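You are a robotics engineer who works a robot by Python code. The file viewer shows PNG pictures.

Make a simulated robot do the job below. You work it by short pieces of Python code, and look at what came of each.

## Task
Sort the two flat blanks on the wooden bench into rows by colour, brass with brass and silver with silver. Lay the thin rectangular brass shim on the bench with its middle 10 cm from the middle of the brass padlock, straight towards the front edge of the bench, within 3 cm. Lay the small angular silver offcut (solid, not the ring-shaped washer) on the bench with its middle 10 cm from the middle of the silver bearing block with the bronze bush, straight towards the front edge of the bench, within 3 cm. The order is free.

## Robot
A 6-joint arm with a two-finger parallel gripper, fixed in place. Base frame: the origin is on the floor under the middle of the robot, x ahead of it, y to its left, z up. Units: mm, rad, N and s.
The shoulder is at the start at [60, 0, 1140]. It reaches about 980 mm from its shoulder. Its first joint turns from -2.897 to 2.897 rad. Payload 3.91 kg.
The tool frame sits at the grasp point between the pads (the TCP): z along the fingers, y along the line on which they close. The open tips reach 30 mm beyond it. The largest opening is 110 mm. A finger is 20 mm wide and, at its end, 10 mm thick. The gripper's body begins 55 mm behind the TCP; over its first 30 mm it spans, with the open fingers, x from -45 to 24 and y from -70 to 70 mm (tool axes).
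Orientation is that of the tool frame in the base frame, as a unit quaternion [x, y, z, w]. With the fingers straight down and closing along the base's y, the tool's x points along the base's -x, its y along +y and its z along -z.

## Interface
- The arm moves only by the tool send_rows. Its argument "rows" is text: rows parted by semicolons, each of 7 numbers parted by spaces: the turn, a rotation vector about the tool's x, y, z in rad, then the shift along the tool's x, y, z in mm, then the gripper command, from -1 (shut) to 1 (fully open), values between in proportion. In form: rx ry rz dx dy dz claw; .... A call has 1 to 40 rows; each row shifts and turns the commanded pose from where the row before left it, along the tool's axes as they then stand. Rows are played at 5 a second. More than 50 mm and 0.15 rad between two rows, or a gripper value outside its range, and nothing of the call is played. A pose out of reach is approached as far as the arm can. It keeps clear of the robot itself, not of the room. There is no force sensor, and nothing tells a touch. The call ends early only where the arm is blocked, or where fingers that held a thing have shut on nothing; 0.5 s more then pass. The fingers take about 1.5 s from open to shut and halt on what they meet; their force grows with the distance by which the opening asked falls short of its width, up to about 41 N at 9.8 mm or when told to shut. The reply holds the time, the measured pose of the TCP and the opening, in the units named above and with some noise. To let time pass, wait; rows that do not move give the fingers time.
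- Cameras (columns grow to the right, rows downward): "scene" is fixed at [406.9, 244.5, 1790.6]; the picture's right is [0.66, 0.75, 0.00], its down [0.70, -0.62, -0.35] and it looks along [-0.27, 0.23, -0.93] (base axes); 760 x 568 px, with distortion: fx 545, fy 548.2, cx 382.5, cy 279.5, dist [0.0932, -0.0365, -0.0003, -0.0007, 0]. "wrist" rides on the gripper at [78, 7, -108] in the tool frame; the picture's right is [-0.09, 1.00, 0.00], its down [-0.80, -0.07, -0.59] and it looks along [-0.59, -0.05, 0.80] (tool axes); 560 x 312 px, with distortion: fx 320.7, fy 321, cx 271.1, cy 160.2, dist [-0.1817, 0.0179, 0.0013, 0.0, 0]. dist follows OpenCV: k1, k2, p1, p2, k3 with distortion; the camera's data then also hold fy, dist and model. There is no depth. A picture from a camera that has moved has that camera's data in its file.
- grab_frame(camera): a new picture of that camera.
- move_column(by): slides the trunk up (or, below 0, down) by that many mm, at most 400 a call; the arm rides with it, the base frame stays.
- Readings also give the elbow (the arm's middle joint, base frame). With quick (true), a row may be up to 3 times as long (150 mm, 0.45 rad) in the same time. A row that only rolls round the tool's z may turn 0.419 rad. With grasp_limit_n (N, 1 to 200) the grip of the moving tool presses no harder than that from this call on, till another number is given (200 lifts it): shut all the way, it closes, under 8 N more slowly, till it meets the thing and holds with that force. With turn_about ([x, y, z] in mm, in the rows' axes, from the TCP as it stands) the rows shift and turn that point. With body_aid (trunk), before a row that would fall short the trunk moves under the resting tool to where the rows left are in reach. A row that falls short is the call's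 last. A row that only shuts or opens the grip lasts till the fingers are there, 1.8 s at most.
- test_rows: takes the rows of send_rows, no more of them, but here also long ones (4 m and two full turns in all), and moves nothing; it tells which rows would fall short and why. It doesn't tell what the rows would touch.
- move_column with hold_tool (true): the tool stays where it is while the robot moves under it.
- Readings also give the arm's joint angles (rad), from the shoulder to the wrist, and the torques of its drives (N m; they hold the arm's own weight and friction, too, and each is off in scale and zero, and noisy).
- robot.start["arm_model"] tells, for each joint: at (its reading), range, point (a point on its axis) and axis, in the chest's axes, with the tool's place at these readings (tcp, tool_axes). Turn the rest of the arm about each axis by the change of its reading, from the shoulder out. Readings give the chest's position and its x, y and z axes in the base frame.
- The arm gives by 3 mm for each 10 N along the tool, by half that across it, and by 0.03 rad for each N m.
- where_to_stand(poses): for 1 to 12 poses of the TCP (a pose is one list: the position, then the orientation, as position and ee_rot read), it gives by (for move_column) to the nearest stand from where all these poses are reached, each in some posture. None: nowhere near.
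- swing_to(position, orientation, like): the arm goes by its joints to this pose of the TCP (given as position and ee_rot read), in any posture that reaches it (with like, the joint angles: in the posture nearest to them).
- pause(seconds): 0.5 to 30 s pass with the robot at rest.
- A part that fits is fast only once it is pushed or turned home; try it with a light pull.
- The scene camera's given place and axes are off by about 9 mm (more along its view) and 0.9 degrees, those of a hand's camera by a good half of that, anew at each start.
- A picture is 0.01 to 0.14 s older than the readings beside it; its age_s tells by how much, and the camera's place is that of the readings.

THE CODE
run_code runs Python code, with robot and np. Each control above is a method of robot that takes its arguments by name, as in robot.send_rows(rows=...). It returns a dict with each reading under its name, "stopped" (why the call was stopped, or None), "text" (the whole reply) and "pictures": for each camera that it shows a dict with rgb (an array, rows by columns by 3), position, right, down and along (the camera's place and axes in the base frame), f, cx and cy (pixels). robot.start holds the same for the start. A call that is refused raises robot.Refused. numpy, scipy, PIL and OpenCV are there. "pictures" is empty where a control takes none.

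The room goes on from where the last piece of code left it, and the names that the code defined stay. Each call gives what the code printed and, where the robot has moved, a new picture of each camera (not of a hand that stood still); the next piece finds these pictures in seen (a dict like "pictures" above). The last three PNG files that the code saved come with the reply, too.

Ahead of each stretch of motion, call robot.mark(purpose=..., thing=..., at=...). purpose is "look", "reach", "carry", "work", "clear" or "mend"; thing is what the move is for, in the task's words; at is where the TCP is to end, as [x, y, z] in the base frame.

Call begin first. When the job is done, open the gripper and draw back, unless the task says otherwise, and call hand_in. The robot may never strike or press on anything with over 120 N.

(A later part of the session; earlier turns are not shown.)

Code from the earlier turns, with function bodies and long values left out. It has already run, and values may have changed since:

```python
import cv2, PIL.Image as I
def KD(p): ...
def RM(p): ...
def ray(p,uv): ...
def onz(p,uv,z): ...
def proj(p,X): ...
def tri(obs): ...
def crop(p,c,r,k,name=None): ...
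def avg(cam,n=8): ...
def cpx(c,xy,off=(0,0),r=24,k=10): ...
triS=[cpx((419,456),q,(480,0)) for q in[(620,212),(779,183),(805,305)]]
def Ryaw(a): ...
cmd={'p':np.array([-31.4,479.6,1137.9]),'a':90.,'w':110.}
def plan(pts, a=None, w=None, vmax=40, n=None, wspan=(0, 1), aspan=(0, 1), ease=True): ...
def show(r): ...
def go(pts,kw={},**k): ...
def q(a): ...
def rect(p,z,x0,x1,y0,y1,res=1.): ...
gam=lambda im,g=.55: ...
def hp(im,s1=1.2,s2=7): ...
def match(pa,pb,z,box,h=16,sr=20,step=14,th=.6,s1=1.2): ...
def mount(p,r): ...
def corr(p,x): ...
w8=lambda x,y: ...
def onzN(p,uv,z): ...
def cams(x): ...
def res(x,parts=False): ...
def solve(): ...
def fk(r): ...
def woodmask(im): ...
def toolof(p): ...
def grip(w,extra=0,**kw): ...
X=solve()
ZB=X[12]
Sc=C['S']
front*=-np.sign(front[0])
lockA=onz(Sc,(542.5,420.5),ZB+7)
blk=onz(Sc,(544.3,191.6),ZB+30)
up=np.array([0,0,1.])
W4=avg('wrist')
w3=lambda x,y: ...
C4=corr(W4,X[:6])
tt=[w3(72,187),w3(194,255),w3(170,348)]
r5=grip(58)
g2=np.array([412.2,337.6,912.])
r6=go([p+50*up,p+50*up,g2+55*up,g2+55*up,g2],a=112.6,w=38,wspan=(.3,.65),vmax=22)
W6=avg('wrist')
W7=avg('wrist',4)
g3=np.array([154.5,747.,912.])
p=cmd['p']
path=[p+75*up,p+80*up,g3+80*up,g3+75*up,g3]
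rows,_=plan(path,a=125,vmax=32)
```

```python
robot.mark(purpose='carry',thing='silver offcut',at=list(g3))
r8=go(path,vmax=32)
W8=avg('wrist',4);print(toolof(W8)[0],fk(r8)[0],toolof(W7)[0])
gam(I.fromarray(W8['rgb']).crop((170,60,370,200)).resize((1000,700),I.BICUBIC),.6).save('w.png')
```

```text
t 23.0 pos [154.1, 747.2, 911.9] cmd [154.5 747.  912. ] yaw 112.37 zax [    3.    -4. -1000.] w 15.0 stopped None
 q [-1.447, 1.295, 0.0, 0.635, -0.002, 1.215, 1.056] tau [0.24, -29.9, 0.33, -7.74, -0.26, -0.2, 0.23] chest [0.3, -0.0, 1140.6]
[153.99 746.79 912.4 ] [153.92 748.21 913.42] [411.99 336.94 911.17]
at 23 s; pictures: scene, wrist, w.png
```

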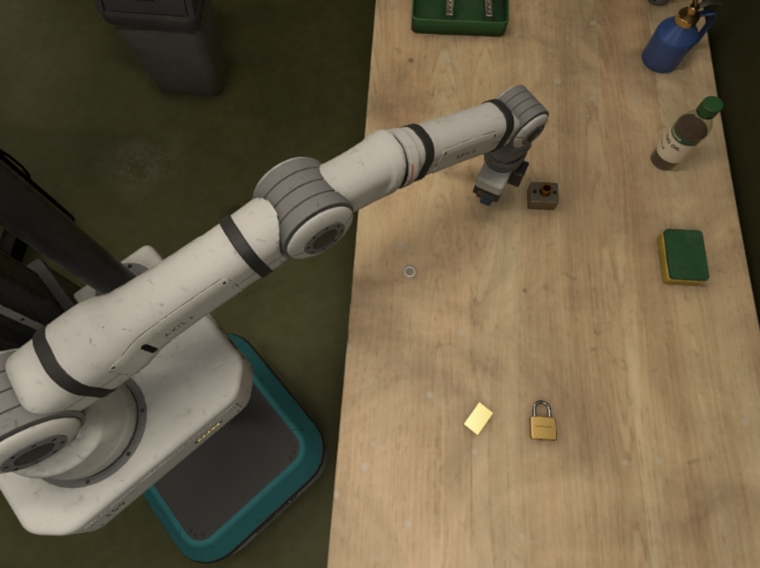

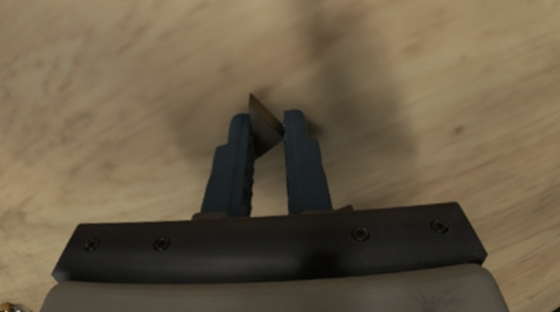

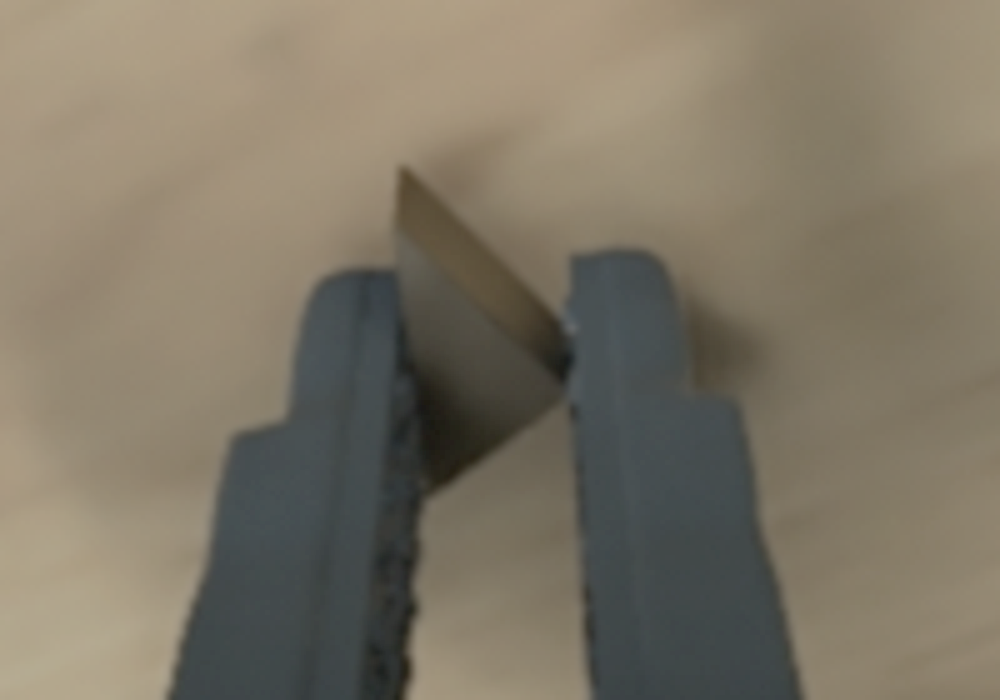

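```python
g4=np.array([90,690,1050.])
robot.mark(purpose='clear',thing='silver offcut',at=list(g4))
r9=robot.send_rows(rows="0 0 0 0 0 1.2 -1;0 0 0 0 0 0 %.4f"%(36/55-1));cmd['p']=cmd['p']-1.2*up;cmd['w']=36;show(r9)
assert r9['width']>28
p=cmd['p'];r10=go([p+100*up,g4],w=110,wspan=(.2,1),vmax=32)
S9=avg('scene');W9=avg('wrist')
I.fromarray(S9['rgb']).crop((380,160,580,300)).resize((1200,840),I.BICUBIC).save('a.png')
I.fromarray(S9['rgb']).crop((380,350,580,490)).resize((1200,840),I.BICUBIC).save('b.png')
```

```text
t 23.9 pos [153.8, 747.7, 909.8] cmd [154.5 747.  910.8] yaw 112.37 zax [    3.    -4. -1000.] w 35.7 stopped None
 q [-1.447, 1.297, 0.0, 0.639, -0.002, 1.21, 1.056] tau [0.61, -29.34, 0.29, -7.21, -0.22, -0.15, 0.15] chest [0.3, -0.2, 1140.6]
t 26.2 pos [90.8, 691.8, 1049.4] cmd [  90.  690. 1050.] yaw 112.37 zax [    1.     4. -1000.] w 110.2 stopped None
 q [-1.527, 0.892, 0.0, 1.073, 0.0, 1.175, 1.136] tau [-0.12, -26.81, 0.35, -7.37, -0.17, -0.28, 0.26] chest [0.3, -0.2, 1140.6]
at 26 s; pictures: scene, wrist, a.png, b.png
```

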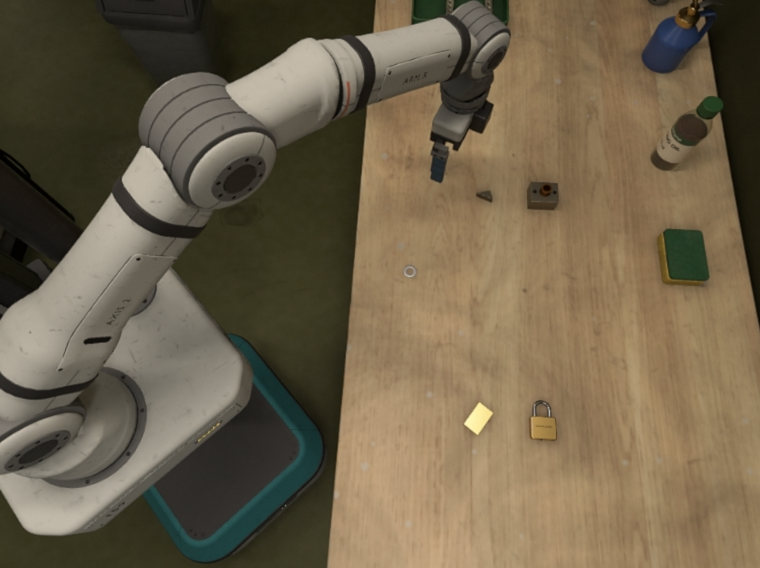

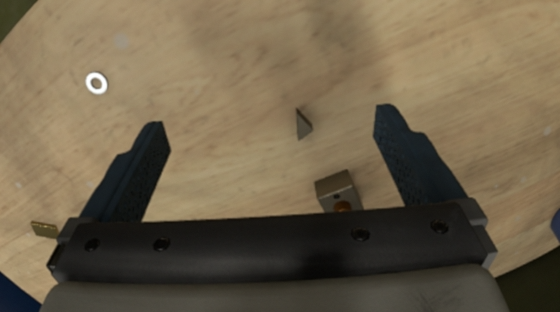

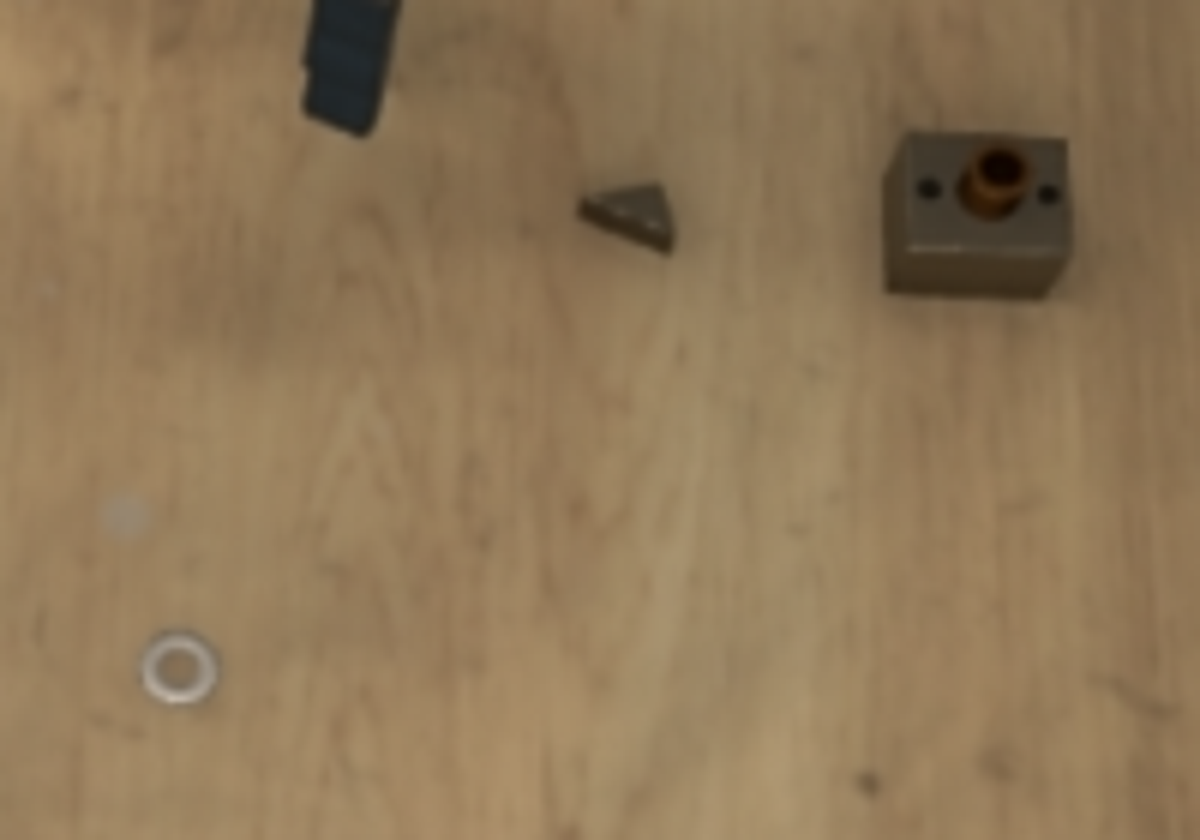

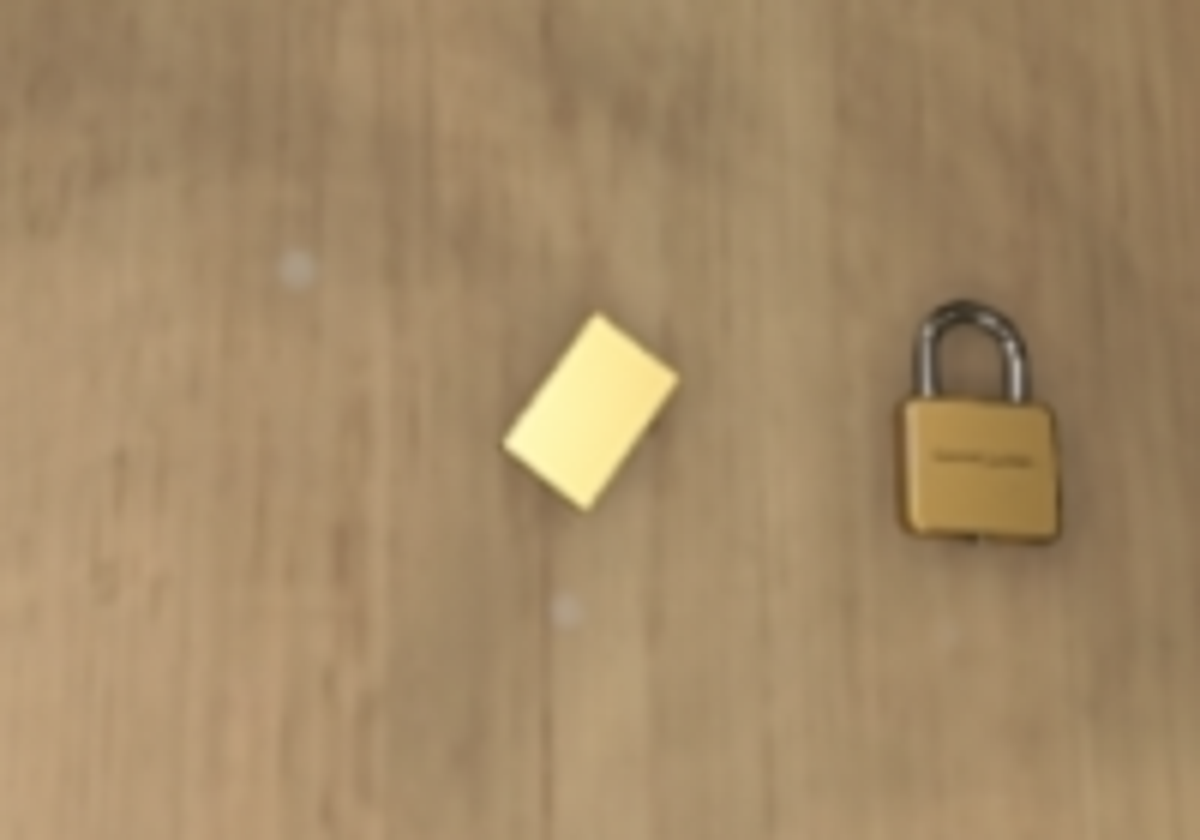

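```python
side=np.array([-front[1],front[0],0])
a=onz(Sc,(380+591.5/6-.5,350+411.5/6-.5),ZB+5);b=onz(Sc,(380+640/6-.5,160+207/6-.5),ZB+11)
for n,d in(('shim',a-lockA),('offcut',b-blk)):print(n,'to front %.1f  sideways %.1f'%(d@front,d@side))
```

```text
shim to front 102.6  sideways 3.2
offcut to front 102.5  sideways -0.3
at 26 s; pictures: none, as the robot has not moved
```

Request:
hand_in()

```text
Handed in.
```

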